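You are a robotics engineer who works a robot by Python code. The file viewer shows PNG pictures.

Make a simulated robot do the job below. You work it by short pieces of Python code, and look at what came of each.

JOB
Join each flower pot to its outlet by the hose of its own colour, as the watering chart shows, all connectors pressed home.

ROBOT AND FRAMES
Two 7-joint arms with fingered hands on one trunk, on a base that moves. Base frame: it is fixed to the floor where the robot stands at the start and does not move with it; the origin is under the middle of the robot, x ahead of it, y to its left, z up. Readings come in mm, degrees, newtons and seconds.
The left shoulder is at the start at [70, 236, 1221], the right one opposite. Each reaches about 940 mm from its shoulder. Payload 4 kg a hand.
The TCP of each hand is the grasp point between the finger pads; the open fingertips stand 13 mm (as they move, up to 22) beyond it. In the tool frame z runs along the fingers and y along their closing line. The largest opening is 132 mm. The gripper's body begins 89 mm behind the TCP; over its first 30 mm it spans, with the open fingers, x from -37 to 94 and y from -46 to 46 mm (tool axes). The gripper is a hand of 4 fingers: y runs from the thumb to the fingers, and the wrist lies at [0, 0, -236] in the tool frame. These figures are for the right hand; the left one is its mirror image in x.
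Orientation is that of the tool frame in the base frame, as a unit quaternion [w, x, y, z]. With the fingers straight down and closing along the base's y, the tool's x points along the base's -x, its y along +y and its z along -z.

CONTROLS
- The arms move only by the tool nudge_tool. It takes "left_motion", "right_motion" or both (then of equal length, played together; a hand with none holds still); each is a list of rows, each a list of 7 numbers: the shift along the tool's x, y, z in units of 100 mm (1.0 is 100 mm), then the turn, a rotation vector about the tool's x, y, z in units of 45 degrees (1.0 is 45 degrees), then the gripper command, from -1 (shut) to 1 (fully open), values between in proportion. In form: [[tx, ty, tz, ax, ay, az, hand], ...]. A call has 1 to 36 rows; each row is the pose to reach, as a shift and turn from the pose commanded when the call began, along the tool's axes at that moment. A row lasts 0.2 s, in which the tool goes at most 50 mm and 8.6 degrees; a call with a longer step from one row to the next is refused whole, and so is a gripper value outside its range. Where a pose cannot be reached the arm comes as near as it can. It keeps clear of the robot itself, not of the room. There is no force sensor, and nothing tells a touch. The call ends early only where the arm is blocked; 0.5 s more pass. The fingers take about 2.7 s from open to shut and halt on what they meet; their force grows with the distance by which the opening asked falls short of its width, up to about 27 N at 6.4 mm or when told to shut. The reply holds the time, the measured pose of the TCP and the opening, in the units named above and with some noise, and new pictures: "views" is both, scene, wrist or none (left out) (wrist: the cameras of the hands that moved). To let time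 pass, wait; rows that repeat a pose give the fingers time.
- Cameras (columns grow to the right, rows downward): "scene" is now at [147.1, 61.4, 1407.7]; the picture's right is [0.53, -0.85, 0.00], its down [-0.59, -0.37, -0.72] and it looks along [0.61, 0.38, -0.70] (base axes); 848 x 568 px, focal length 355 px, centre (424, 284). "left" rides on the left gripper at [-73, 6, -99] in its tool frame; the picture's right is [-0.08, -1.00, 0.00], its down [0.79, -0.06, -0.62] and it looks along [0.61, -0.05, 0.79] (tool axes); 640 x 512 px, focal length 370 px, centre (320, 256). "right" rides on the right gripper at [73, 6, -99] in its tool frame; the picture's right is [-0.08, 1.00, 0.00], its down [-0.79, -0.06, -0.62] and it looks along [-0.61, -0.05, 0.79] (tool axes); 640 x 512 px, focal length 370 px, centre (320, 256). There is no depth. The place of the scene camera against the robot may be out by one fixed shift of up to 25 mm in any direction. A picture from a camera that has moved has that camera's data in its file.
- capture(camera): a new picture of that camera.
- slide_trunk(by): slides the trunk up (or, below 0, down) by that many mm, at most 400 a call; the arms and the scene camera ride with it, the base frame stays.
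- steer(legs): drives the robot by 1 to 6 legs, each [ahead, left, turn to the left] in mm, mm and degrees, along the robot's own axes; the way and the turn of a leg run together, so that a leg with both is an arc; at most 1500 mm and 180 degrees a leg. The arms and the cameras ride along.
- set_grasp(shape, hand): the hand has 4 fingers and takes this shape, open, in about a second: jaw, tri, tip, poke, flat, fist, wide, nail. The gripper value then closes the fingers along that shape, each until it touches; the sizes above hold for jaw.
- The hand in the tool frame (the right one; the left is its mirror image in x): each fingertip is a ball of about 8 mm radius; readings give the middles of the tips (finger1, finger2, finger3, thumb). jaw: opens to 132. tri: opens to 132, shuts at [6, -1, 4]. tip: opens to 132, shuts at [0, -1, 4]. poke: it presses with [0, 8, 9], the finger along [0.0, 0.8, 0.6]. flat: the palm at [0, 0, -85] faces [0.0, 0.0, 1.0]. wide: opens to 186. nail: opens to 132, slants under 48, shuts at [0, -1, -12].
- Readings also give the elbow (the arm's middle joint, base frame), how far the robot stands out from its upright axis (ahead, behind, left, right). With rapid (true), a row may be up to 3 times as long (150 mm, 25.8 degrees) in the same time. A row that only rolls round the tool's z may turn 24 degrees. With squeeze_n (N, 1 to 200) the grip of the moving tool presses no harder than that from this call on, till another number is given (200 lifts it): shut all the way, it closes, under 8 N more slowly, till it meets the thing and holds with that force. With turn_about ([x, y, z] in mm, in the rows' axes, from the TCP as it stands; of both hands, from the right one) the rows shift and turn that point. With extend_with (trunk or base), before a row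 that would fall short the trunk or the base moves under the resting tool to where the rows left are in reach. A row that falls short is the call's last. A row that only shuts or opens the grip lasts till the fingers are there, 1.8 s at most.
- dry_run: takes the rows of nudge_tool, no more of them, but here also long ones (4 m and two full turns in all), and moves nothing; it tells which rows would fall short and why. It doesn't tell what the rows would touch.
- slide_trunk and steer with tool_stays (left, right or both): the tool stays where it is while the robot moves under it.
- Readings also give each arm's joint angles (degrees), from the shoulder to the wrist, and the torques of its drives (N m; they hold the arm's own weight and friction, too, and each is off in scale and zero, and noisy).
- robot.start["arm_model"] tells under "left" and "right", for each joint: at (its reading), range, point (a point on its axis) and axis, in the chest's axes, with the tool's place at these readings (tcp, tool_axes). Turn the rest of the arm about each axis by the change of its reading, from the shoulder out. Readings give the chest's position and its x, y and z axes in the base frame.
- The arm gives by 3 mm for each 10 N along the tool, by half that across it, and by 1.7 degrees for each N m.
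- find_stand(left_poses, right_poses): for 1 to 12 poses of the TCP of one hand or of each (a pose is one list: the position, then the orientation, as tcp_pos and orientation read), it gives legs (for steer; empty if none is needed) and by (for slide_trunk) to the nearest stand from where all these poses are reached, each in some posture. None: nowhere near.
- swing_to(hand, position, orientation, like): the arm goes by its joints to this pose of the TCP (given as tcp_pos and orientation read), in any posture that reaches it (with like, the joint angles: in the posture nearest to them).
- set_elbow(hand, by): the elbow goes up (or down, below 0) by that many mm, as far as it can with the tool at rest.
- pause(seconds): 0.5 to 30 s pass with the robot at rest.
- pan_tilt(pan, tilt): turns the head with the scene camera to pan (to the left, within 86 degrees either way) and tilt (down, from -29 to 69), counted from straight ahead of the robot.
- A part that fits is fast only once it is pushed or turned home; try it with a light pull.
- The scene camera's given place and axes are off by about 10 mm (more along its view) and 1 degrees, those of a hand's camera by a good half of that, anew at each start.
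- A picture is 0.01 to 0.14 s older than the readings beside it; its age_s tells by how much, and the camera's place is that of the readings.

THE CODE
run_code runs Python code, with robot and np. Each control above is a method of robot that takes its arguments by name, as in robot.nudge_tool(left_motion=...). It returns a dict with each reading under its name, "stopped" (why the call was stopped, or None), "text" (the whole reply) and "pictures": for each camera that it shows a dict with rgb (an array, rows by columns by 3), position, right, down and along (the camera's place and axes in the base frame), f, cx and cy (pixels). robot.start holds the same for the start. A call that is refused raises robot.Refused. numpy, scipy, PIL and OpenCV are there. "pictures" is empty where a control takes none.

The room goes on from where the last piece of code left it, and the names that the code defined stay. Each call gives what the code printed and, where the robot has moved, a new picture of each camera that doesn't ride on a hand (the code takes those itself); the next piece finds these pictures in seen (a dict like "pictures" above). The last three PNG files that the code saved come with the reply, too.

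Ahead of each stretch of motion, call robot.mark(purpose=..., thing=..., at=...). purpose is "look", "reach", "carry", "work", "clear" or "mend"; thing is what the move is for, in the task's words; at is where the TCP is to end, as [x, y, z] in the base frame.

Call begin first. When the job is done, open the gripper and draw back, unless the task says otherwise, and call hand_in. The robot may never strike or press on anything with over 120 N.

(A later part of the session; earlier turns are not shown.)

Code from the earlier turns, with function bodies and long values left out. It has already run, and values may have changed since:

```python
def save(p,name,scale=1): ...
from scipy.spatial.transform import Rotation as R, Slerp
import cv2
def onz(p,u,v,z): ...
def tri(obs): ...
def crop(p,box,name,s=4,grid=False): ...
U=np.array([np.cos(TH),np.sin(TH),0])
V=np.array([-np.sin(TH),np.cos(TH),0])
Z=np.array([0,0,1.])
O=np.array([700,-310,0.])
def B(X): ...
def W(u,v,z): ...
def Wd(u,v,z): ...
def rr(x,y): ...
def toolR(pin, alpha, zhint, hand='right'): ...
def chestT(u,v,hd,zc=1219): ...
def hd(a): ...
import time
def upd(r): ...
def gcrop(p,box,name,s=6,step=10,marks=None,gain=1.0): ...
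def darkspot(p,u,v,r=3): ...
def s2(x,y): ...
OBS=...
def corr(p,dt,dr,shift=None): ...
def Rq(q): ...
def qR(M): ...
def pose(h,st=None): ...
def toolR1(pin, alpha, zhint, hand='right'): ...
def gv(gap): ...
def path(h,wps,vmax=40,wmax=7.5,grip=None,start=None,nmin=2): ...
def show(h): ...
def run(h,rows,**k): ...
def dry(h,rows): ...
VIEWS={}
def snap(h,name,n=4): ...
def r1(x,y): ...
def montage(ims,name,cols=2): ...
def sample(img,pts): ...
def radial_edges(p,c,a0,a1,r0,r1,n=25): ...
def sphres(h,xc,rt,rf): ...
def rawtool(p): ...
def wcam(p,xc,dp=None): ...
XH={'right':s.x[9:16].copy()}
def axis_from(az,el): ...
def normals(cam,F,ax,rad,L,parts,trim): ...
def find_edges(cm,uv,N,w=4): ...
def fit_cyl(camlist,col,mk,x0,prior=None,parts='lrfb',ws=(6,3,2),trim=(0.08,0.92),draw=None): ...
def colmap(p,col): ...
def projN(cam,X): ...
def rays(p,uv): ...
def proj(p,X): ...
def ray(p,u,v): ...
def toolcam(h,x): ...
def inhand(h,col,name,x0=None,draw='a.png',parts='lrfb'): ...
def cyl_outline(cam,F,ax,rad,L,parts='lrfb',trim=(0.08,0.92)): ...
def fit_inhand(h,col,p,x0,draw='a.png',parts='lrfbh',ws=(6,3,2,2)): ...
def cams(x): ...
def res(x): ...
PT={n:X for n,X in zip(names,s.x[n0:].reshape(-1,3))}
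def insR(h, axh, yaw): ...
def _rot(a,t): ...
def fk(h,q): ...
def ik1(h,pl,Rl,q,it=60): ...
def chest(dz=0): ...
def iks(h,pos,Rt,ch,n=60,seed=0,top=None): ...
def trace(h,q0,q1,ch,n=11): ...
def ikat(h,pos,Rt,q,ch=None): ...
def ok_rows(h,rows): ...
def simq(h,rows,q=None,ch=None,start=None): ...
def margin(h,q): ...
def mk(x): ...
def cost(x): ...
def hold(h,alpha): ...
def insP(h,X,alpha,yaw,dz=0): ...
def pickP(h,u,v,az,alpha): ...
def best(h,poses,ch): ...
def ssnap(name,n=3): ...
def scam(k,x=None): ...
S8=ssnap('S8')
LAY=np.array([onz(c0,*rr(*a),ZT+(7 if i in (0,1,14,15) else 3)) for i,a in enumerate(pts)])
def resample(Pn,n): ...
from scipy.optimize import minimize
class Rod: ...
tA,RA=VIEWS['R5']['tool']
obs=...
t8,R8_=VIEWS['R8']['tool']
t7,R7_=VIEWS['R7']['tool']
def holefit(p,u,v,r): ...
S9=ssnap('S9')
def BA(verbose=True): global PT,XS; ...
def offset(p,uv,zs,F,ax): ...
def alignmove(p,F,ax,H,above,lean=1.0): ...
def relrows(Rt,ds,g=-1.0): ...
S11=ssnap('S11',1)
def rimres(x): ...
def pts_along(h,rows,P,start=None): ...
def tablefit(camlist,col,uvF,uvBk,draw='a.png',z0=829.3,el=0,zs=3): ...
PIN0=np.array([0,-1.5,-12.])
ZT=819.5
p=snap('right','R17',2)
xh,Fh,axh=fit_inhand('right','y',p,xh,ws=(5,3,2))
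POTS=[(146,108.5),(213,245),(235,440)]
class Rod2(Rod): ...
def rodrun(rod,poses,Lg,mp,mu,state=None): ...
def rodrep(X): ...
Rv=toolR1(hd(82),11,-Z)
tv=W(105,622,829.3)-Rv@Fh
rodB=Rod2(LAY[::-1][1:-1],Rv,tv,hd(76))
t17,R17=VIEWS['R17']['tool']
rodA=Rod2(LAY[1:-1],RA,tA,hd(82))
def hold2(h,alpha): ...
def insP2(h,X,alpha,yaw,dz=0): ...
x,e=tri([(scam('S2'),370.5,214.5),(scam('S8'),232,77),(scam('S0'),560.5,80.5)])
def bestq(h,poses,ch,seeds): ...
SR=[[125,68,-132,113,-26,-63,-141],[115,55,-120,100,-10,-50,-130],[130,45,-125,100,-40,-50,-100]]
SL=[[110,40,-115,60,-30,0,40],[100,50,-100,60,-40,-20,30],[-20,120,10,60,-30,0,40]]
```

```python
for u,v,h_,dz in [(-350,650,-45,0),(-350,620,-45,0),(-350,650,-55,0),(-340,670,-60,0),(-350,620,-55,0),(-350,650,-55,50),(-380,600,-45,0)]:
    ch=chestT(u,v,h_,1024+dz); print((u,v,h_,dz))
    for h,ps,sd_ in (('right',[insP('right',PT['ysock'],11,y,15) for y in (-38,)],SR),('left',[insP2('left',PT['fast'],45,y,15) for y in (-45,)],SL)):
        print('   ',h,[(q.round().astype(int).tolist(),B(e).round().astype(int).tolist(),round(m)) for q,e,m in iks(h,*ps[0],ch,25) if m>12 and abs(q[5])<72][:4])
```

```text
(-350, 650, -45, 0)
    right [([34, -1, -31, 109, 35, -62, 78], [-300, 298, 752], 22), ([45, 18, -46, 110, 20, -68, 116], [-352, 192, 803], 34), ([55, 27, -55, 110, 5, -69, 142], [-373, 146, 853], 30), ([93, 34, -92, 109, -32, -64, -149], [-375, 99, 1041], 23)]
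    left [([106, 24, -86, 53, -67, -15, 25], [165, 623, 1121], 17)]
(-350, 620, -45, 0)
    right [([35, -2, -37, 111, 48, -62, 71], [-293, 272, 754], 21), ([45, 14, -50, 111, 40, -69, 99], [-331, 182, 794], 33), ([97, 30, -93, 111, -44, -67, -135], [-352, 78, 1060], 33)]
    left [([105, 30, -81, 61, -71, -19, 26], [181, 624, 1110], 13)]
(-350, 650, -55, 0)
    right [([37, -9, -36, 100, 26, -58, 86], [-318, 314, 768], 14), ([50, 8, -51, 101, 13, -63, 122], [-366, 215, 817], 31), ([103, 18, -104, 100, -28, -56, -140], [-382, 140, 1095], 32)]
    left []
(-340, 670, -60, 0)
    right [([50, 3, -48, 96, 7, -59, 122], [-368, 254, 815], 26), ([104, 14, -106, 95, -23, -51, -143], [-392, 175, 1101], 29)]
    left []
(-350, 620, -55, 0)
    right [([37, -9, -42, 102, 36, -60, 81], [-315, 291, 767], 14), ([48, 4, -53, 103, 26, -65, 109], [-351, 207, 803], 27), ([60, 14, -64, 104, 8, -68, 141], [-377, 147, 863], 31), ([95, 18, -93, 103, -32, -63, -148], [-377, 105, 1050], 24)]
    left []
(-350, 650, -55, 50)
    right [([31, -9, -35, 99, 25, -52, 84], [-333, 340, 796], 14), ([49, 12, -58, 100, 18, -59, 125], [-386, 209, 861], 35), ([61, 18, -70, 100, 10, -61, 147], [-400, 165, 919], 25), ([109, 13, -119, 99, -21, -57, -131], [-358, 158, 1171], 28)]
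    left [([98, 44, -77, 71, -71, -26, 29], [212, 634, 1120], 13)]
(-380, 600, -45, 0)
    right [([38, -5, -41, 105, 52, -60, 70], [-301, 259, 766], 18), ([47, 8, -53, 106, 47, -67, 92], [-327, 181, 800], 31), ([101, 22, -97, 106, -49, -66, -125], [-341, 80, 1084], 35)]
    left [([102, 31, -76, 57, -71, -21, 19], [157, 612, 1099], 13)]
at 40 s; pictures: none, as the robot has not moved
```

```python
class Rod3:
    def __init__(s,lay,axA,axB,n=16):
        # planar rest shape, in the frame of end A: x toward its pin, y toward the other leg; origin = strain relief end
        lay=np.array(lay)*[1,1,0]; Pn,s.L=resample(lay,n); s.n=n; s.l=s.L/n; x=axA; y=np.cross(Z,x); y=y*np.sign(y@(Pn[-1]-Pn[0])); M=np.column_stack([x,y,np.cross(x,y)])
        s.seg=np.vstack([np.diff(Pn,axis=0),axB*22,axB*23])@M; s.th=np.zeros((n+1,3)); s.tan=s.seg[:n+1]/np.linalg.norm(s.seg[:n+1],axis=1)[:,None]; s.axB=axB@M
    def shape(s,th,RA,pA):
        Rs=R.from_rotvec(th).as_matrix(); Rc=RA; X=[pA]; Fr=[]
        for i in range(s.n+2):
            if i<=s.n: Fr.append(Rc); Rc=Rc@Rs[i]
            X.append(X[-1]+Rc@s.seg[i])
        return np.array(X),np.array(Fr),Rc
    def solve(s,RA,pA,par,old=None,endB=None):
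        Lg,mp,tw,fric=par; w=np.r_[np.full(s.n+1,s.l),mp,0]; K=Lg**3/s.l; rad=np.r_[np.full(s.n+1,2.6),7,2.5]; M3=np.column_stack([U,V,Z]); out={}
        def contact(X):
            Xb=(X-O)@M3; G=np.zeros_like(X); E=0
            pz=ZT+rad-Xb[:,2]; pu=Xb[:,0]+rad; pen=np.clip(np.minimum(pz,pu),0,None); top=pz<=pu; E+=30*(pen**2).sum(); G[:,2]-=60*pen*top; G[:,0]+=60*pen*~top; Nn=60*pen*top
            pw=np.clip(14+rad-Xb[:,1],0,None); E+=30*(pw**2).sum(); G[:,1]-=60*pw
            for c in POTS:
                d=Xb[:,:2]-c; r_=np.linalg.norm(d,axis=1); ps=42+13*(Xb[:,2]-ZT)/84+rad-r_; pt_=903+rad-Xb[:,2]; pen=np.clip(np.minimum(ps,pt_),0,None); pen[:2]=0; side=ps<pt_
                E+=30*(pen**2).sum(); G[:,:2]-=(60*pen*side/r_)[:,None]*d; G[:,2]+=60*pen*side*13/84-60*pen*~side; Nn=Nn+60*pen*~side
            return E,G@M3.T,Nn
        def f(v):
            th=v.reshape(-1,3); X,Fr,RB=s.shape(th,RA,pA); E,G,_=contact(X); G[:,2]+=w; tt=(th*s.tan).sum(1); E+=.5*K*((th**2).sum()+(tw-1)*(tt**2).sum())+w@(X[:,2]-800); Tx=np.zeros(3)
            if old is not None:
                d=(X-old[0])*[1,1,0]; nn=np.sqrt((d**2).sum(1)+1); E+=(fric*old[1]*nn).sum(); G+=(fric*old[1]/nn)[:,None]*d
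            if endB is not None:
                d=X[-2]-endB[0]; E+=150*d@d; G[-2]+=300*d; e=cv2.Rodrigues(RB@endB[1].T)[0].ravel(); E+=2*K*e@e; Tx=4*K*e; out['F']=300*d; out['T']=Tx
            Fs=np.cumsum(G[::-1],0)[::-1]; Ms=np.cumsum(np.cross(X,G)[::-1],0)[::-1]; T=Ms[1:s.n+2]-np.cross(X[:s.n+1],Fs[1:s.n+2])+Tx; Tl=np.einsum('nji,nj->ni',Fr,T)
            Tl=Tl-.5*np.cross(th,Tl)+np.cross(th,np.cross(th,Tl))/6; out['TA']=Ms[0]-np.cross(X[0]+RA[:,0]*22,Fs[0])+Tx; out['FA']=Fs[0]
            return E/K,(K*(th+(tw-1)*tt[:,None]*s.tan)+Tl).ravel()/K
        x0=s.th.ravel()
        r=minimize(lambda y:(lambda e:(e[0],e[1]*.02))(f(x0+y*.02)),np.zeros_like(x0),jac=True,method='L-BFGS-B',options=dict(maxiter=200,ftol=1e-12,gtol=1e-6)); s.th=(x0+r.x*.02).reshape(-1,3); f(s.th.ravel()); X,_,RB=s.shape(s.th,RA,pA); s.out=out; s.RB=RB
        return X,contact(X)[2]
def endframe(tool,F,ax,side):
    t,Rt=tool; x=Rt@ax; y=Rt[:,1]*side; y=y-x*(x@y); y/=np.linalg.norm(y); return t+Rt@(F-ax*35.3),np.column_stack([x,y,np.cross(x,y)])
def rodrun(rod,poses,par,state=None,posesB=None):
    if state is None: rod.th=np.zeros_like(rod.th); X,Nn=rod.solve(poses[0][1],poses[0][0],par)
    else: rod.th=state[0].copy(); X,Nn=state[1:]
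    for i in range(len(poses)-1):
        pr=[poses[i:i+2]]+([posesB[i:i+2]] if posesB else []); n=max([2]+[max(int(np.linalg.norm(b[0]-a[0])/12),int(np.degrees(R.from_matrix(a[1].T@b[1]).magnitude())/5)) for a,b in pr])
        for t in np.linspace(0,1,n+1)[1:]:
            c=[(a[0]+(b[0]-a[0])*t,Slerp([0,1],R.from_matrix([a[1],b[1]]))(t).as_matrix()) for a,b in pr]; X,Nn=rod.solve(c[0][1],c[0][0],par,(X,Nn),c[1] if posesB else None)
    return rod.th.copy(),X,Nn
rodA=Rod3(LAY[1:-1],hd(76),hd(82)); rodB=Rod3(LAY[::-1][1:-1],hd(82),hd(76))
FA_=np.array([-14.6,0,8.2]); aA_=hold('right',7.8)
seqA=[endframe(VIEWS[k]['tool'],FA_,aA_,1) for k in ['R5','R6','R7','R8','R9']]
obs9=np.vstack([np.array([(365,335),(400,265),(440,235),(560,210),(640,225),(760,270),(485,925),(440,985),(400,1035)])/7+[440,170]])
obs11=np.array([(575,592),(650,635),(740,700),(820,760),(890,780),(955,745),(965,680),(910,610),(820,565),(740,540),(665,518)])/6+[440,220]
def derr(cam,X,ob): uv=projN(cam,resample(X,150)[0]); return np.linalg.norm(ob[:,None]-uv[None],axis=2).min(1).mean()
t0=time.time()
for par in [(130,60,1,.5),(130,60,.3,.5),(140,150,.7,.5),(160,300,.7,.5),(150,100,.15,.5),(115,60,3,.5)]:
    s7=rodrun(rodA,seqA[:3],par); s8=rodrun(rodA,seqA[2:4],par,s7); s9=rodrun(rodA,seqA[3:],par,s8); sn=rodrun(rodB,[endframe(VIEWS['R17']['tool'],Fh,axh,-1)],par)
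    print(par,'R7',B(s7[1][-2]).round(),'e8 %.1f'%derr(S8,s8[1],obs),B(s8[1][-2]).round(),'e9 %.1f'%derr(S9,s9[1],obs9),rodrep(s9[1]),'e11 %.1f'%derr(S11,sn[1],obs11),B(sn[1][-2]).round(),B(sn[1][9]).round())
print(time.time()-t0)
```

```text
(130, 60, 1, 0.5) R7 [ 81. 527. 825.] e8 13.1 [ 68. 266. 836.] e9 28.7 end [144.  49. 887.] tip [135.  52. 866.] apex [ 245.   54. 1070.] mid [ 234.   17. 1051.] e11 20.3 [ 50.  30. 849.] [-75.  35. 708.]
(130, 60, 0.3, 0.5) R7 [ 90. 527. 825.] e8 23.7 [106. 286. 833.] e9 29.8 end [126. 164. 889.] tip [111. 171. 873.] apex [ 181.  139. 1055.] mid [ 257.  115. 1018.] e11 23.1 [ 50.  38. 849.] [-69.  42. 704.]
(140, 150, 0.7, 0.5) R7 [ 83. 529. 824.] e8 13.5 [ 82. 260. 836.] e9 29.1 end [172.  59. 867.] tip [166.  62. 845.] apex [ 230.   73. 1064.] mid [ 237.   19. 1041.] e11 15.5 [ 60.  91. 832.] [-84.  19. 737.]
(160, 300, 0.7, 0.5) R7 [ 81. 530. 822.] e8 9.3 [ 85. 235. 839.] e9 14.4 end [ 59. 162. 892.] tip [ 63. 158. 870.] apex [  38.  220. 1094.] mid [   4.  205. 1070.] e11 11.1 [ 64.  88. 825.] [-95.  16. 758.]
(150, 100, 0.15, 0.5) R7 [ 90. 527. 824.] e8 21.3 [125. 263. 836.] e9 35.7 end [188. 154. 856.] tip [181. 157. 835.] apex [ 197.  157. 1060.] mid [ 259.  129. 1032.] e11 16.7 [ 51. 117. 838.] [-70.  28. 726.]
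(115, 60, 3, 0.5) R7 [ 83. 527. 825.] e8 19.5 [ 33. 303. 830.] e9 6.1 end [ 77. 105. 840.] tip [ 85. 115. 822.] apex [  41.   64. 1051.] mid [-16.  18. 984.] e11 22.8 [ 40.  22. 854.] [-60.  38. 695.]
12.168640613555908
at 40 s; pictures: none, as the robot has not moved
```

```python
t17,R17=VIEWS['R17']['tool']
PARS=[(160,300,1.5,.5),(175,400,2,.5),(135,120,3,.5),(160,300,.7,.5)]
for par in PARS:
    s7=rodrun(rodA,seqA[:3],par); s8=rodrun(rodA,seqA[2:4],par,s7); s9=rodrun(rodA,seqA[3:],par,s8); sn=rodrun(rodB,[endframe((t17,R17),Fh,axh,-1)],par)
    print(par,'e8 %.1f'%derr(S8,s8[1],obs),B(s8[1][-2]).round(),'e9 %.1f'%derr(S9,s9[1],obs9),'e11 %.1f'%derr(S11,sn[1],obs11))
Rp=insR('right',axh,-28); pp=W(125,290,1130); Rm=Slerp([0,1],R.from_matrix([R17,Rp]))
for nm,off in [('geo',(0,0,0)),('fwd',(0,-10,10))]:
    wps=[(t17+Wd(-8,25,55),R17),(W(60,260,990),R.from_rotvec(np.radians(Wd(*off))).as_matrix()@Rm(.5).as_matrix()),(pp,Rp)]
    rows=path('right',wps); o=simq('right',rows); print(nm,len(rows),ok_rows('right',rows),[round(margin('right',a[0])) for a in o],o[-1][0].round(),B(o[-1][2]).round())
    for par in PARS:
        s_=rodrun(rodB,[endframe(w,Fh,axh,-1) for w in [(t17,R17)]+wps],par); print('   ',rodrep(s_[1]))
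```

```text
(160, 300, 1.5, 0.5) e8 5.3 [ 67. 228. 840.] e9 17.7 e11 10.7
(175, 400, 2, 0.5) e8 4.2 [ 64. 209. 842.] e9 21.3 e11 8.6
(135, 120, 3, 0.5) e8 9.7 [ 45. 258. 837.] e9 14.4 e11 15.7
(160, 300, 0.7, 0.5) e8 9.3 [ 85. 235. 839.] e9 14.4 e11 11.1
geo 23 (True, 'every row is in reach') [11, 9, 7, 7, 7, 7, 7, 7, 8, 8, 8, 8, 8, 8, 9, 9, 9, 10, 11, 13, 16, 18, 19] [ 151.   44. -127.  118.  -64.  -37. -104.] [-355.  244. 1249.]
    end [ 152.  366. 1031.] tip [ 151.  363. 1008.] apex [ 168.  396. 1241.] mid [ 190.  438. 1201.]
    end [ 151.  363. 1053.] tip [ 150.  361. 1030.] apex [ 172.  404. 1262.] mid [ 185.  428. 1227.]
    end [ 147.  357. 1002.] tip [145. 352. 979.] apex [ 164.  388. 1212.] mid [ 193.  444. 1162.]
    end [ 152.  366. 1031.] tip [ 151.  363. 1008.] apex [ 168.  396. 1241.] mid [ 190.  438. 1201.]
fwd 23 (True, 'every row is in reach') [11, 9, 8, 8, 9, 9, 10, 10, 11, 11, 11, 12, 12, 12, 11, 11, 11, 12, 13, 15, 17, 18, 19] [ 151.   44. -127.  118.  -64.  -37. -104.] [-355.  243. 1248.]
    end [ 152.  366. 1031.] tip [ 151.  363. 1008.] apex [ 168.  396. 1241.] mid [ 190.  438. 1202.]
    end [ 151.  363. 1053.] tip [ 150.  361. 1030.] apex [ 172.  404. 1262.] mid [ 185.  428. 1227.]
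    end [ 147.  357. 1002.] tip [145. 352. 979.] apex [ 164.  388. 1212.] mid [ 193.  444. 1162.]
    end [ 152.  366. 1031.] tip [ 151.  363. 1008.] apex [ 168.  396. 1241.] mid [ 190.  438. 1201.]
at 40 s; pictures: scene
```

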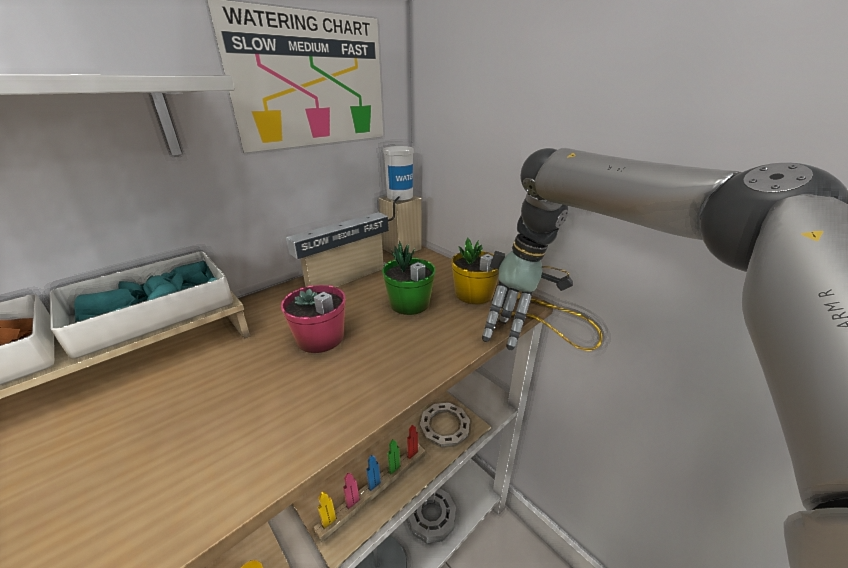

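```python
robot.mark(purpose='carry',thing='yellow hose',at=pp.round().tolist())
run('right',path('right',[(t17+Z*22,R17),(t17+Wd(-4,30,58),R17)],vmax=14,start=(t17,R17)),squeeze_n=12)
p=snap('right','R18',2); p['tool']=rawtool(p)
xh,Fh,axh=fit_inhand('right','y',p,xh,ws=(8,5,3,2)); save(p,'right.png',1.5)
```

```text
t 42.2 stopped None tcp [ 45.5 158.6 875.2] z [0.167, 0.102, -0.981] gap 10.8 
 q [128.2, 45.9, -132.5, 66.7, -77.5, 34.4, -28.9] elbow [-289.2  219.7 1167.2] chest [-442.7  743.8 1023.7] 
 tips [[22.5, 81.4, 3.3], [-0.4, 10.3, -10.8], [-23.0, 84.4, 1.1], [0.2, -16.9, -12.6]] 
 tau [19.67, -7.0, 7.87, -4.38, 0.3, 0.08, -0.05]
in hand: F,alpha,beta [-13.91, -2.44, -10.5, 5.71, -0.95] sd [0.27, 0.04, 0.19, 0.77, 0.14] rms 0.2 | pinch 14.0 behind face, axis offset [0.02, -0.71, 0.11] pin tip [-23.86, -2.61, -9.51]
at 42 s; pictures: scene, a.png, right.png
```

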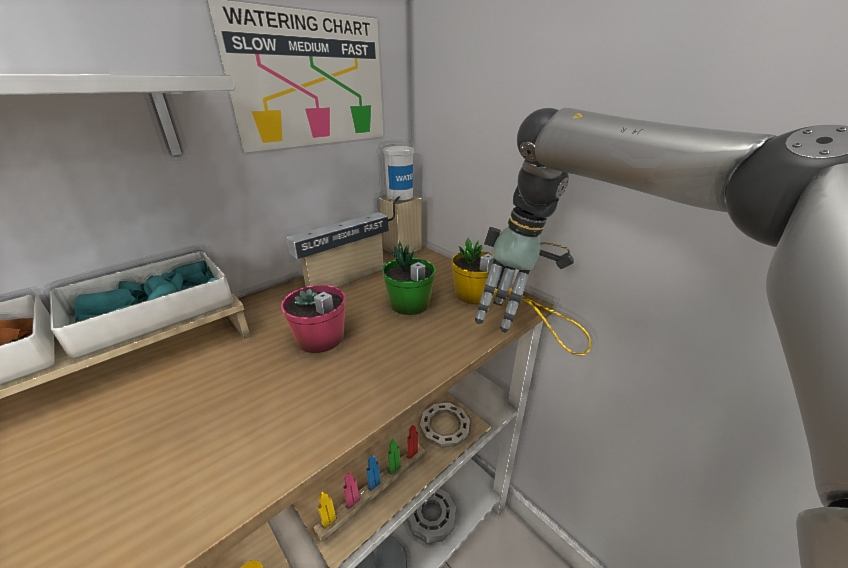

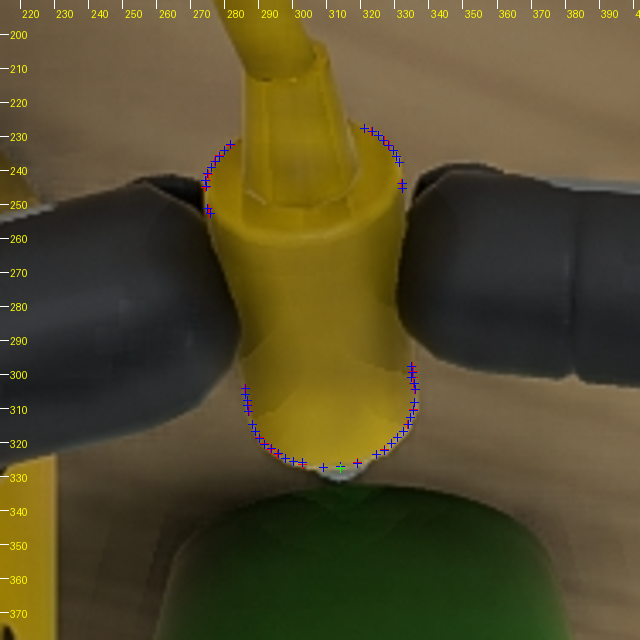

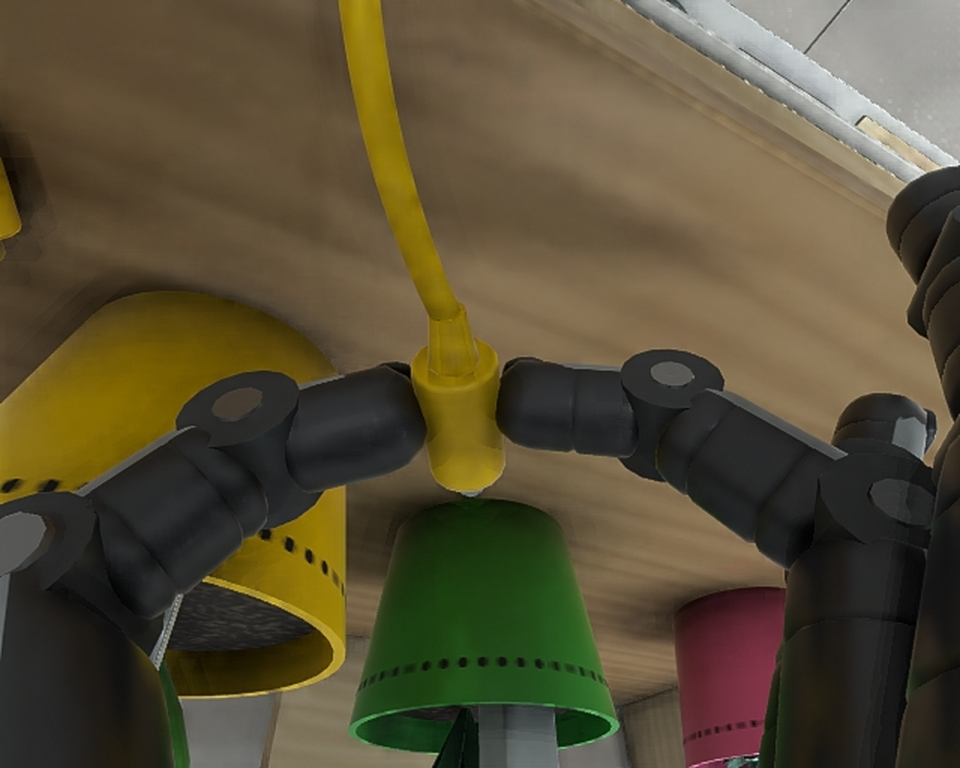

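```python
p0,R0_=pose('right'); Rp=insR('right',hold('right',6),-28); pp=W(125,290,1125); Rm=Slerp([0,1],R.from_matrix([R0_,Rp]))
wps=[(W(62,262,985),R.from_rotvec(np.radians(Wd(0,-10,10))).as_matrix()@Rm(.5).as_matrix()),(pp,Rp)]
rows=path('right',wps,wmax=7); ok,t_=ok_rows('right',rows); print(len(rows),t_)
if ok:
    run('right',rows,squeeze_n=17)
    p=snap('right','R19',1); p['tool']=rawtool(p); S19=ssnap('S19',1)
    save(p,'right.png',1.5)
    xh,Fh,axh=fit_inhand('right','y',p,xh,ws=(8,5,3,2))
```

```text
23 every row is in reach
t 47.4 stopped None tcp [ 127.1  290.1 1124.6] z [0.878, -0.465, -0.11] gap 8.5 
 q [146.6, 47.3, -124.2, 120.7, -63.9, -46.4, -104.4] elbow [-347.9  231.3 1229.3] chest [-442.7  745.8 1024.7] 
 tips [[22.4, 77.2, 3.6], [-0.4, 10.3, -10.8], [-23.0, 84.4, 1.1], [0.0, -16.3, -13.3]] 
 tau [14.58, -5.32, 8.1, -5.63, 0.55, -0.99, -0.14]
in hand: F,alpha,beta [-14.5, -2.51, -14.49, -16.96, -1.85] sd [0.1, 0.04, 0.16, 1.07, 0.19] rms 0.24 | pinch 14.6 behind face, axis offset [-0.52, -0.54, 1.77] pin tip [-24.06, -2.83, -17.41]
at 48 s; pictures: scene, right.png, a.png
```

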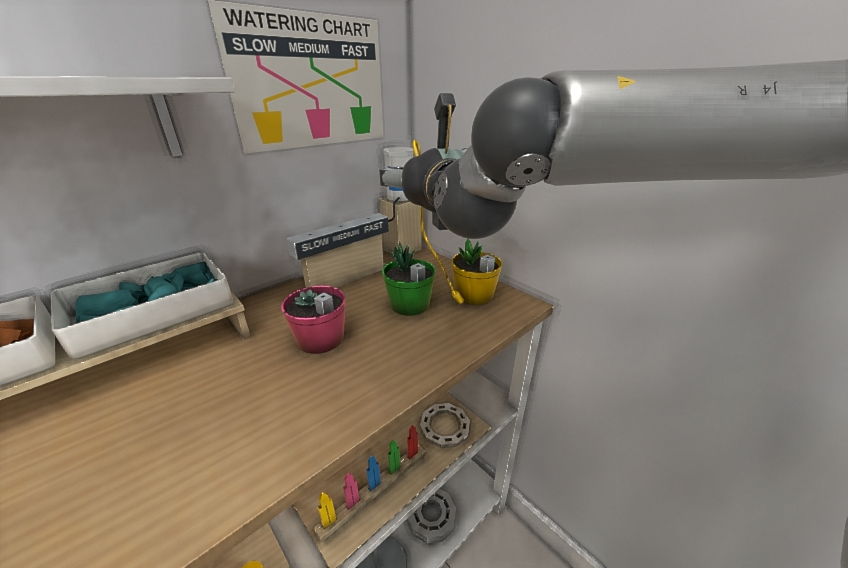

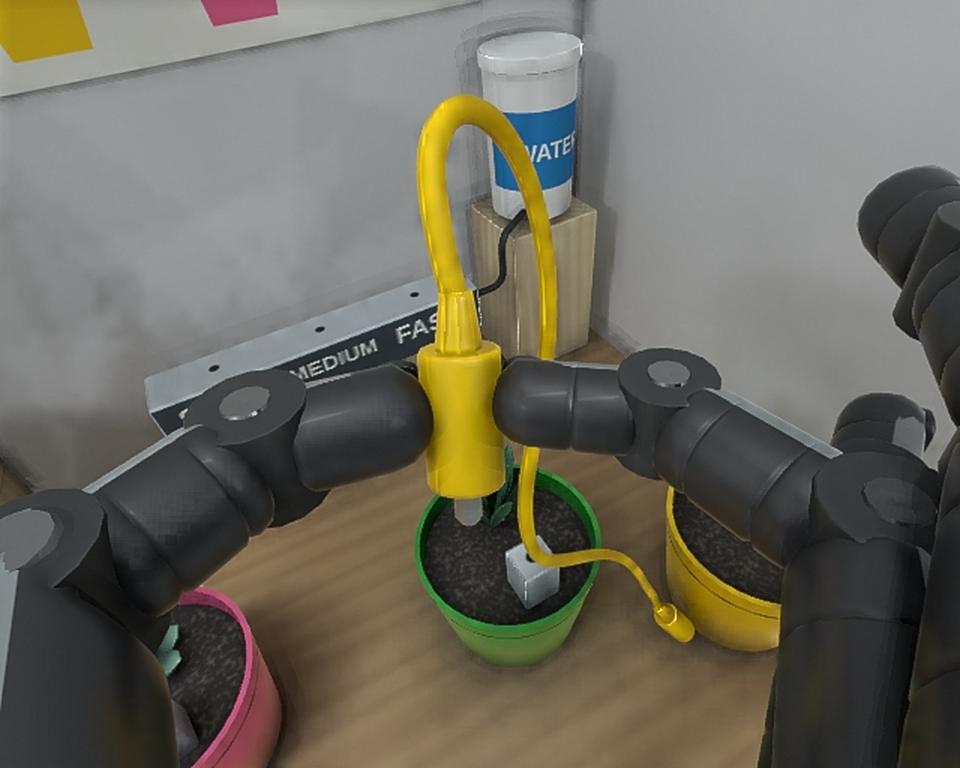

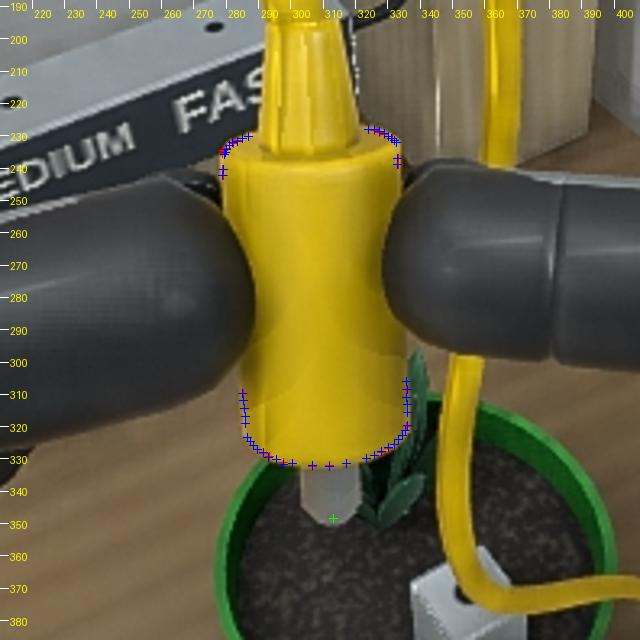

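```python
p=snap('right','R20',1); p['tool']=rawtool(p); S20=ssnap('S20',1); pl=snap('left','L20',1)
c=wcam(p,XH['right'])
xh,Fh,axh=fit_inhand('right','y',p,xh,ws=(5,3,2),draw=None)
gcrop(S20,(370,80,530,330),'a.png',5,gain=1.2); gcrop(p,(250,40,500,450),'b.png',3); save(pl,'left.png',1.5)
```

```text
in hand: F,alpha,beta [-14.55, -2.58, -14.36, -16.46, -1.96] sd [0.1, 0.04, 0.15, 1.11, 0.19] rms 0.26 | pinch 14.7 behind face, axis offset [-0.51, -0.58, 1.79] pin tip [-24.14, -2.92, -17.19]
at 48 s; pictures: a.png, b.png, left.png
```

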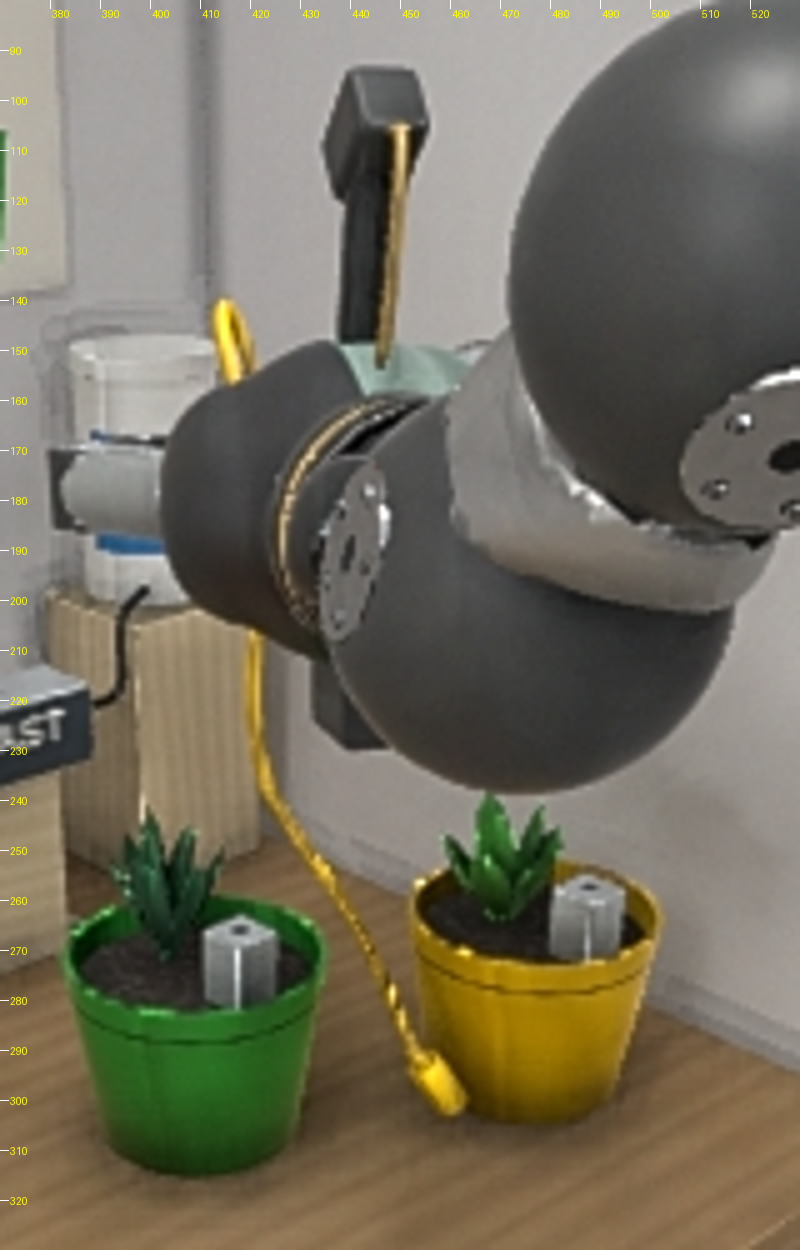

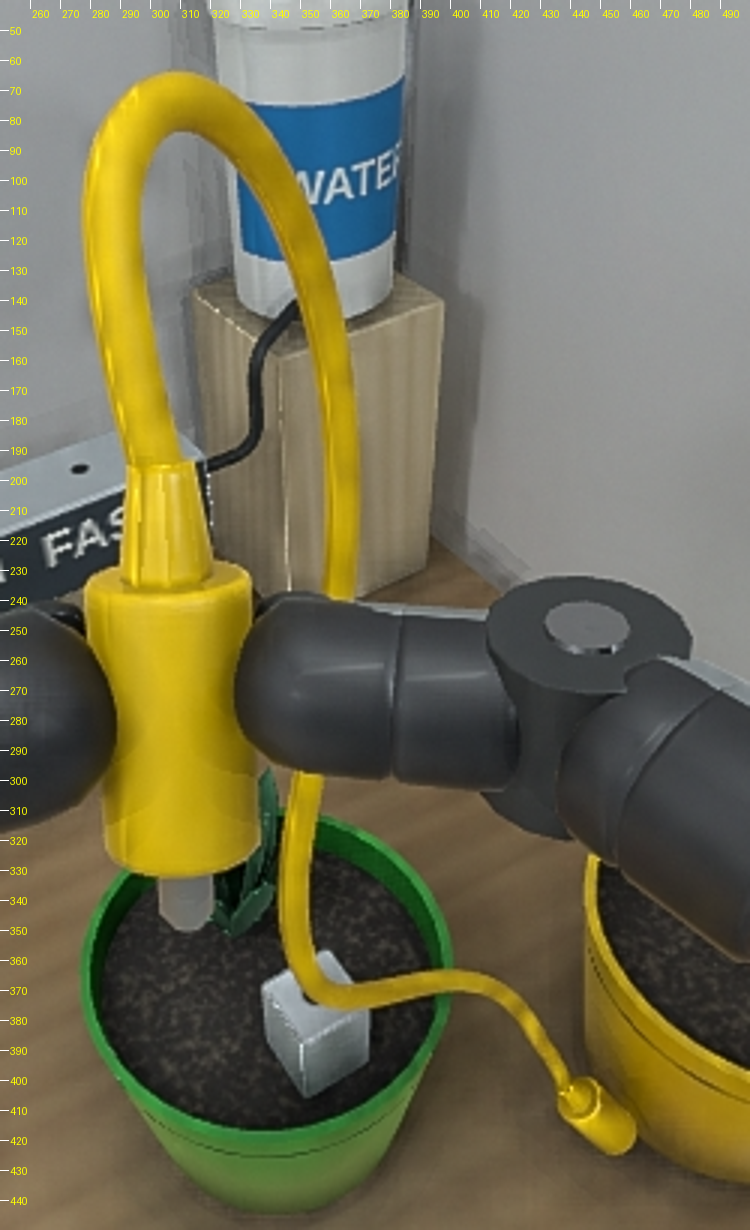

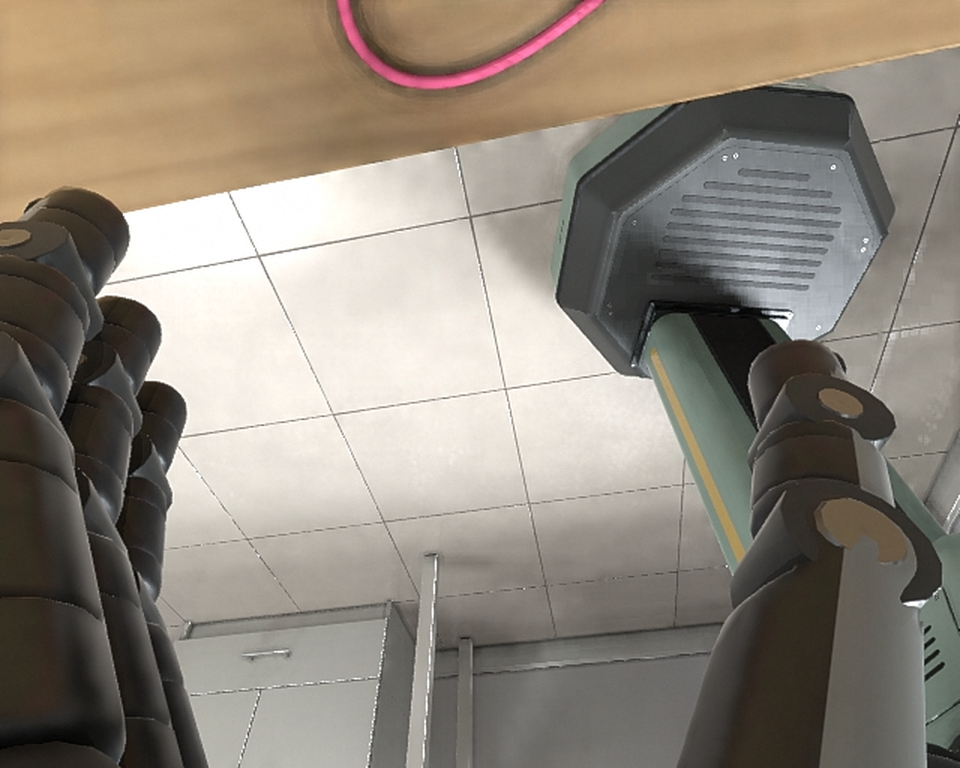

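```python
def curve3d(c1,p1,c2,p2,n=14):
    # points of curve 1 matched to curve 2 by the nearest ray crossing, in order
    q2=resample(np.array(p2,float),200)[0]; d2=rays(c2,q2); o2=c2['position']; out=[]
    for uv in p1:
        o1,d1=ray(c1,*uv); nn=np.cross(d1,d2); dist=np.abs(nn@(o2-o1))/np.linalg.norm(nn,axis=1); i=np.argmin(dist); x,e=tri([(c1,*uv),(c2,*q2[i])]); out.append((x,dist[i]))
    return out
pr=np.array([(165,465),(120,330),(115,190),(180,100),(265,170),(325,320),(343,480),(340,600),(305,780),(293,900),(325,985),(400,990),(470,982),(530,1020),(568,1090),(612,1132)])/3+[250,40]
ps=np.array([(254,630),(255,720),(268,790),(300,845),(345,905),(385,985),(420,1060),(452,1100)])/5+[370,80]
for x,d in curve3d(S20,ps,c,pr[6:]): print(B(x).round(),round(d,1))
print('apex',B(tri([(S20,370+225/5,80+305/5),(c,*pr[3])])[0]))
for uv,w in [(pr[2],19.3),(pr[4],17),(pr[5],13.3),(pr[6],11.3),(pr[7],10),(pr[8],9.3),(pr[9],9),(pr[11],7.7),(pr[13],6.3)]:
    o,d=ray(c,*uv); print(w,B(o+d*(5.0*370/w)/(d@c['along'])).round())
```

```text
[ 154.  262. 1059.] 0.0
[ 142.  272. 1032.] 0.0
[ 145.  264. 1003.] 0.4
[151. 242. 973.] 0.1
[159. 211. 935.] 0.4
[159. 186. 889.] 0.1
[146. 176. 855.] 0.1
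[137. 164. 833.] 0.2
apex [ 150.9  275.3 1164.9]
19.3 [ 144.  285. 1161.]
17 [ 150.  267. 1156.]
13.3 [ 163.  252. 1131.]
11.3 [ 167.  247. 1101.]
10 [ 170.  245. 1075.]
9.3 [ 163.  257. 1043.]
9 [ 155.  265. 1022.]
7.7 [150. 243. 976.]
6.3 [151. 198. 918.]
at 48 s; pictures: none, as the robot has not moved
```

```python
p0,R0_=pose('right')
for al in (-17,-8,0):
    a=hold('right',al); Ri=insR('right',a,-44); pi_=PT['ysock']-Ri@Fh
    print(al,[(q.round().astype(int).tolist(),B(e).round().astype(int).tolist(),round(m)) for q,e,m in iks('right',pi_,Ri,chest(),40) if q[6]<0])
for W1,y1_,al1 in [(W(75,420,1135),0,6),(W(90,420,1135),-10,6),(W(90,400,1135),-10,0)]:
  for al in (-17,-8):
    Ri=insR('right',hold('right',al),-44); pi_=PT['ysock']-Ri@Fh
    wps=[(W1,insR('right',hold('right',al1),y1_)),(W(80,280,1040),insR('right',hold('right',0),-25)),(pi_+Z*45,Ri)]
    rows=path('right',wps+[(pi_,Ri)]); o=simq('right',rows); print(B(W1),y1_,al,len(rows),ok_rows('right',rows)[1][:140],[round(margin('right',a[0])) for a in o],o[-1][0].round(),B(o[-1][2]).round())
```

```text
-17 []
-8 [([109, -22, 143, 103, -52, -47, -3], [-100, 528, 1106], 1), ([-57, 130, 15, 104, 45, -74, -172], [-301, 194, 1125], 0)]
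0 [([-64, 115, 41, 107, 20, -68, -172], [-360, 163, 1076], 0), ([116, 64, -139, 107, 20, -68, -172], [-359, 163, 1077], 0), ([-51, 124, 25, 108, 5, -69, -148], [-340, 182, 1132], 15), ([118, -21, 145, 107, -33, -47, -20], [-116, 528, 1156], 2), ([-44, 142, 11, 107, -22, -68, -105], [-283, 244, 1204], 5)]
[  75.  420. 1135.] 0 -17 18 right hand would fall short: row 12, 13, 14, 15, 16, 17, 18 (row 12: joint 3, 7 at its end (1 is at the shoulder); short by 19.0 mm and 2.0  [20, 19, 14, 10, 8, 7, 6, 6, 6, 8, 5, 0, 0, 0, 0, 0, 0, 0] [ 114.   52. -147.   98.   36.  -75. -172.] [-296.  187. 1092.]
[  75.  420. 1135.] 0 -8 18 right hand would fall short: row 13, 14, 15, 16, 17, 18 (row 13: joint 3, 7 at its end (1 is at the shoulder); short by 10.0 mm and 1.0 degr [20, 19, 14, 10, 8, 7, 6, 6, 6, 8, 10, 0, 0, 0, 0, 0, 0, 0] [ 118.   58. -147.  104.   30.  -72. -172.] [-328.  175. 1093.]
[  90.  420. 1135.] -10 -17 17 right hand would fall short: row 11, 12, 13, 14, 15, 16, 17 (row 11: joint 3, 7 at its end (1 is at the shoulder); short by 20.0 mm and 3.0  [19, 17, 17, 13, 10, 8, 7, 7, 8, 1, 0, 0, 0, 0, 0, 0, 0] [ 114.   52. -147.   98.   36.  -75. -172.] [-296.  187. 1092.]
[  90.  420. 1135.] -10 -8 17 right hand would fall short: row 12, 13, 14, 15, 16, 17 (row 12: joint 3, 7 at its end (1 is at the shoulder); short by 10.0 mm and 1.0 degr [19, 17, 17, 13, 10, 8, 7, 7, 8, 7, 0, 0, 0, 0, 0, 0, 0] [ 118.   58. -147.  104.   30.  -72. -172.] [-328.  175. 1093.]
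[  90.  400. 1135.] -10 -17 16 right hand would fall short: row 10, 11, 12, 13, 14, 15, 16 (row 10: joint 3, 7 at its end (1 is at the shoulder); short by 20.0 mm and 2.0  [20, 19, 14, 10, 8, 7, 7, 8, 4, 0, 0, 0, 0, 0, 0, 0] [ 114.   52. -147.   98.   36.  -75. -172.] [-296.  187. 1092.]
[  90.  400. 1135.] -10 -8 16 right hand would fall short: row 11, 12, 13, 14, 15, 16 (row 11: joint 3, 7 at its end (1 is at the shoulder); short by 10.0 mm and 1.0 degr [20, 19, 14, 10, 8, 7, 7, 8, 9, 0, 0, 0, 0, 0, 0, 0] [ 118.   58. -147.  104.   30.  -72. -172.] [-328.  175. 1093.]
at 48 s; pictures: scene
```

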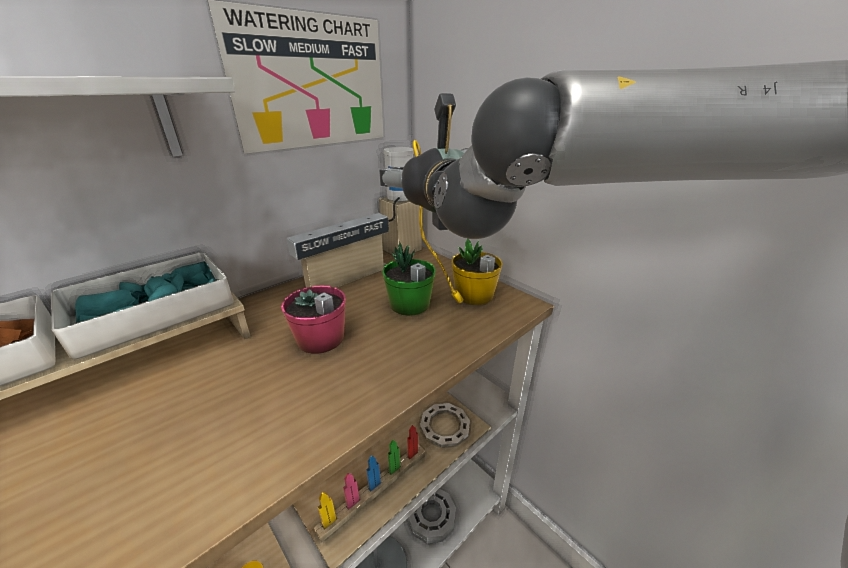

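```python
W1=W(72,410,1138); R1_=insR('right',hold('right',4),-6)
rows=path('right',[(W(88,320,1136),insR('right',hold('right',5),-20)),(W1,R1_)],vmax=24); print(ok_rows('right',rows))
run('right',rows,squeeze_n=20)
p=snap('right','R21',1); p['tool']=rawtool(p); S21=ssnap('S21',1); save(p,'right.png',1.5)
xh,Fh,axh=fit_inhand('right','y',p,xh,ws=(8,5,3,2))
```

```text
(True, 'every row is in reach')
t 49.8 stopped None tcp [  72.1  410.5 1137.2] z [0.992, -0.106, -0.072] gap 8.6 
 q [148.0, 58.9, -113.7, 137.6, -53.7, -40.9, -116.3] elbow [-396.2  198.4 1188.9] chest [-442.9  745.8 1024.5] 
 tips [[22.9, 78.7, 4.0], [-0.4, 10.3, -10.8], [-22.7, 86.2, 0.5], [0.0, -16.3, -13.3]] 
 tau [10.5, -6.98, 7.91, -5.64, 0.72, -0.93, -0.07]
in hand: F,alpha,beta [-14.38, -2.47, -15.11, -19.38, -1.54] sd [0.12, 0.04, 0.19, 1.06, 0.19] rms 0.28 | pinch 14.6 behind face, axis offset [-0.6, -0.57, 1.74] pin tip [-23.81, -2.74, -18.43]
at 50 s; pictures: scene, right.png, a.png
```

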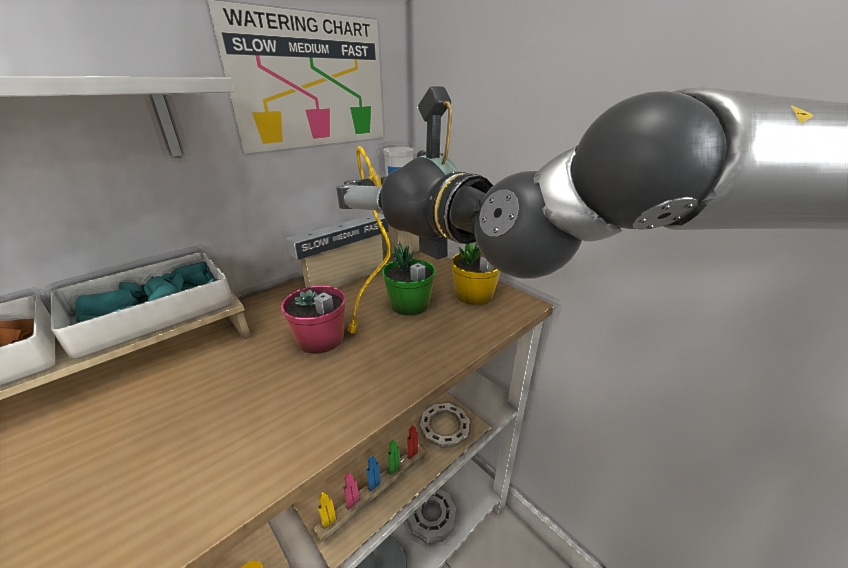

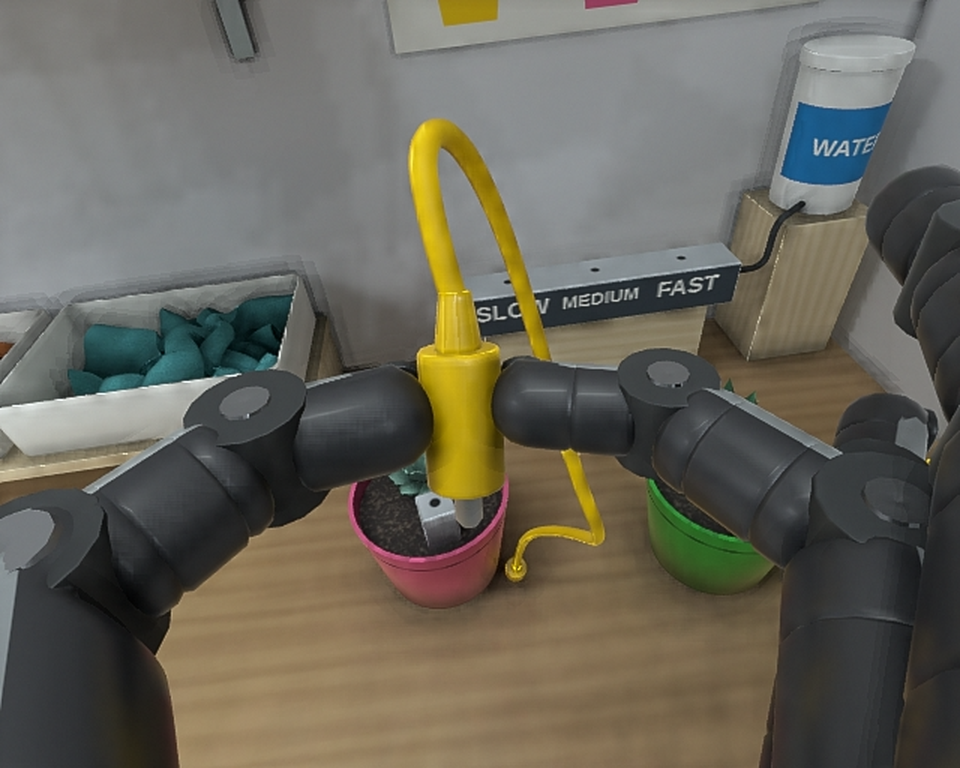

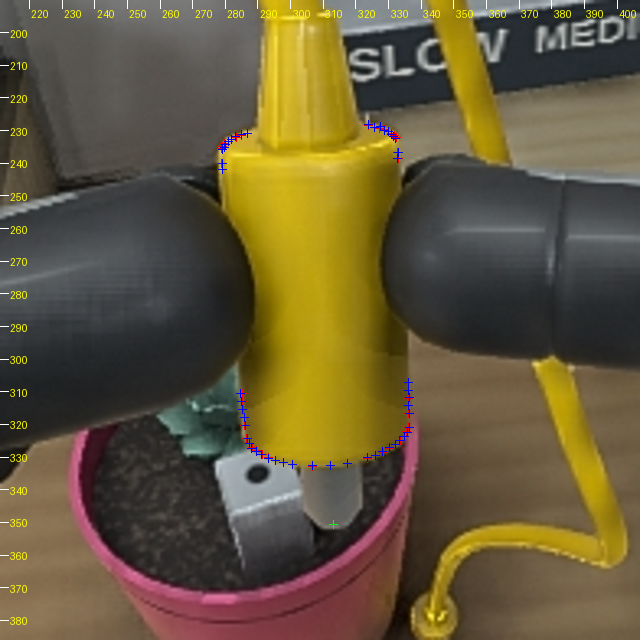

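```python
p=snap('right','R22',2); p['tool']=rawtool(p); S22=ssnap('S22',2); c=wcam(p,XH['right'])
gcrop(S22,(290,130,440,350),'a.png',5,gain=1.2)
x,e=tri([(S22,352.3,328),(c,343.7,380)]); print('free end',B(x),e)
OBS['psock'].append(('R22',holefit(p,290,335,6)[:2])); OBS['med'].append(('R22',darkspot(p,397,179.5,5))); OBS['fast'].append(('R22',darkspot(p,454,172,5)))
c20=VIEWS['R20']
for n,uv in [('slow',(142.7,245.5)),('med',(213,219.5)),('fast',(276.5,196.3))]: OBS[n].append(('R20',darkspot(c20,*uv,5)))
print([OBS[n][-2:] for n in ['slow','med','fast','psock']])
FIXZ={'y1':827.5,'y2':829,'p1':827.5,'p2':827.5,'g1':827.5,'g2':827.5,'cornerR':820}
DP=BA()
```

```text
free end [199.  395.7 840. ] [0.7412257162817681, 0.7412257162817858]
[[('S8', (310.0105431309904, 234.3664536741214)), ('R20', (142.97934290236316, 245.59092397533158))], [('R22', (396.98581787161436, 179.98859031776496)), ('R20', (213.59169960474307, 219.57931488801057))], [('R22', (454.4319301388267, 172.02127183161667)), ('R20', (276.62390991127626, 196.42940016683096))], [('S8', (323.1303583977512, 296.0080815179199)), ('R22', (290.20000000000005, 335.05898004434596))]]
cost 25.1
slow [393.8 364.7 961.2] [1.9 0.8 1. ]
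med [393.8 290.  961.3] [2.1 0.6 1.1]
fast [394.2 215.4 961.2] [2.2 0.5 1. ]
psock [203.9 441.  925.9] [0.9 0.6 0.7]
gsock [182.9 244.9 926. ] [0.7 0.4 0.6]
ysock [116.  109.3 925.5] [0.6 0.4 0.6]
at 50 s; pictures: a.png
```

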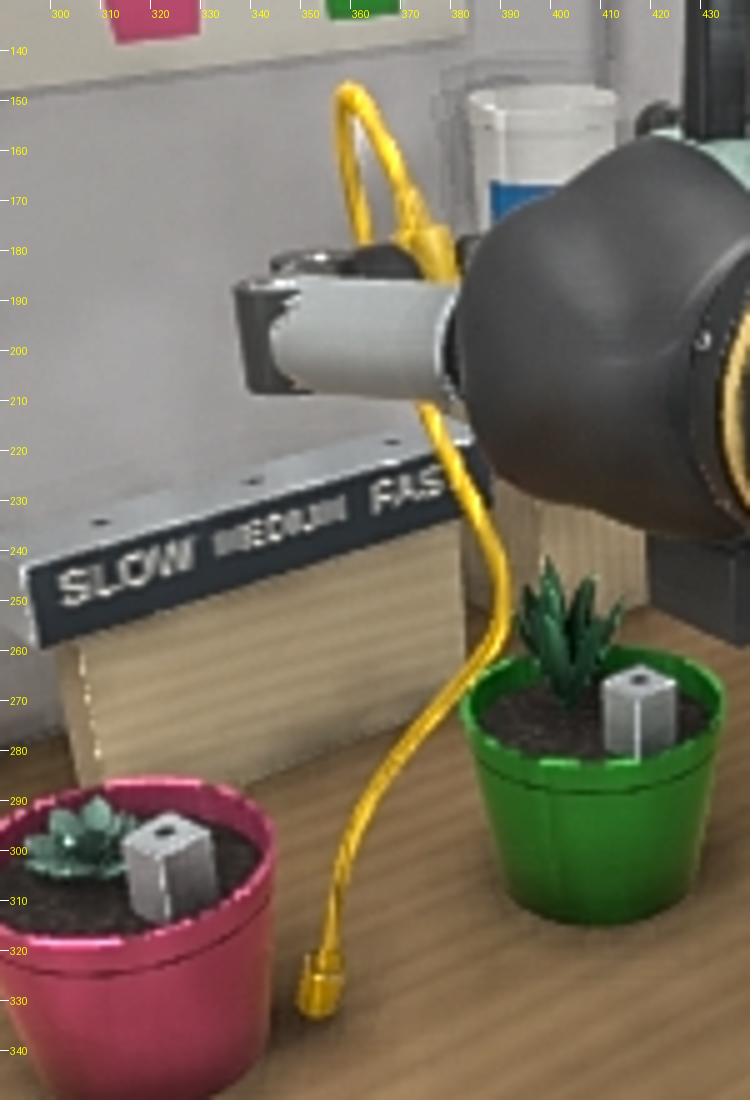

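```python
Ri=insR('right',hold('right',7),-44); pi_=PT['ysock']-Ri@Fh
for W1,y1_,al1 in [(W(0,430,1135),25,8),(W(-10,450,1135),32,10),(W(-15,440,1130),30,20)]:
    wps=[(W(25,400,1140),insR('right',hold('right',6),10)),(W1,insR('right',hold('right',al1),y1_)),(W(15,300,1085),insR('right',hold('right',12),-5)),(W(60,170,1020),insR('right',hold('right',9),-32)),(pi_+Z*45,Ri)]
    rows=path('right',wps+[(pi_,Ri)]); o=simq('right',rows); print(B(W1),y1_,len(rows),ok_rows('right',rows)[1][:160],[round(margin('right',a[0])) for a in o],o[-1][0].round(),'min elbow v',min(B(a[2])[1] for a in o))
```

```text
[   0.  430. 1135.] 25 19 every row is in reach [6, 5, 5, 5, 6, 5, 4, 4, 5, 6, 7, 9, 13, 17, 21, 20, 19, 16, 17] [ 118.   66. -130.  108.  -14.  -64. -149.] min elbow v 153.672345244347
[ -10.  450. 1135.] 32 20 every row is in reach [6, 5, 5, 6, 6, 8, 6, 4, 4, 4, 6, 7, 9, 12, 16, 21, 20, 20, 17, 16] [ 118.   66. -131.  108.  -14.  -64. -149.] min elbow v 153.70426287061315
[ -15.  440. 1130.] 30 20 every row is in reach [6, 5, 5, 7, 8, 11, 9, 7, 5, 5, 6, 7, 9, 12, 16, 23, 22, 21, 17, 17] [ 118.   66. -130.  108.  -14.  -64. -149.] min elbow v 153.41232544605603
at 50 s; pictures: scene
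```

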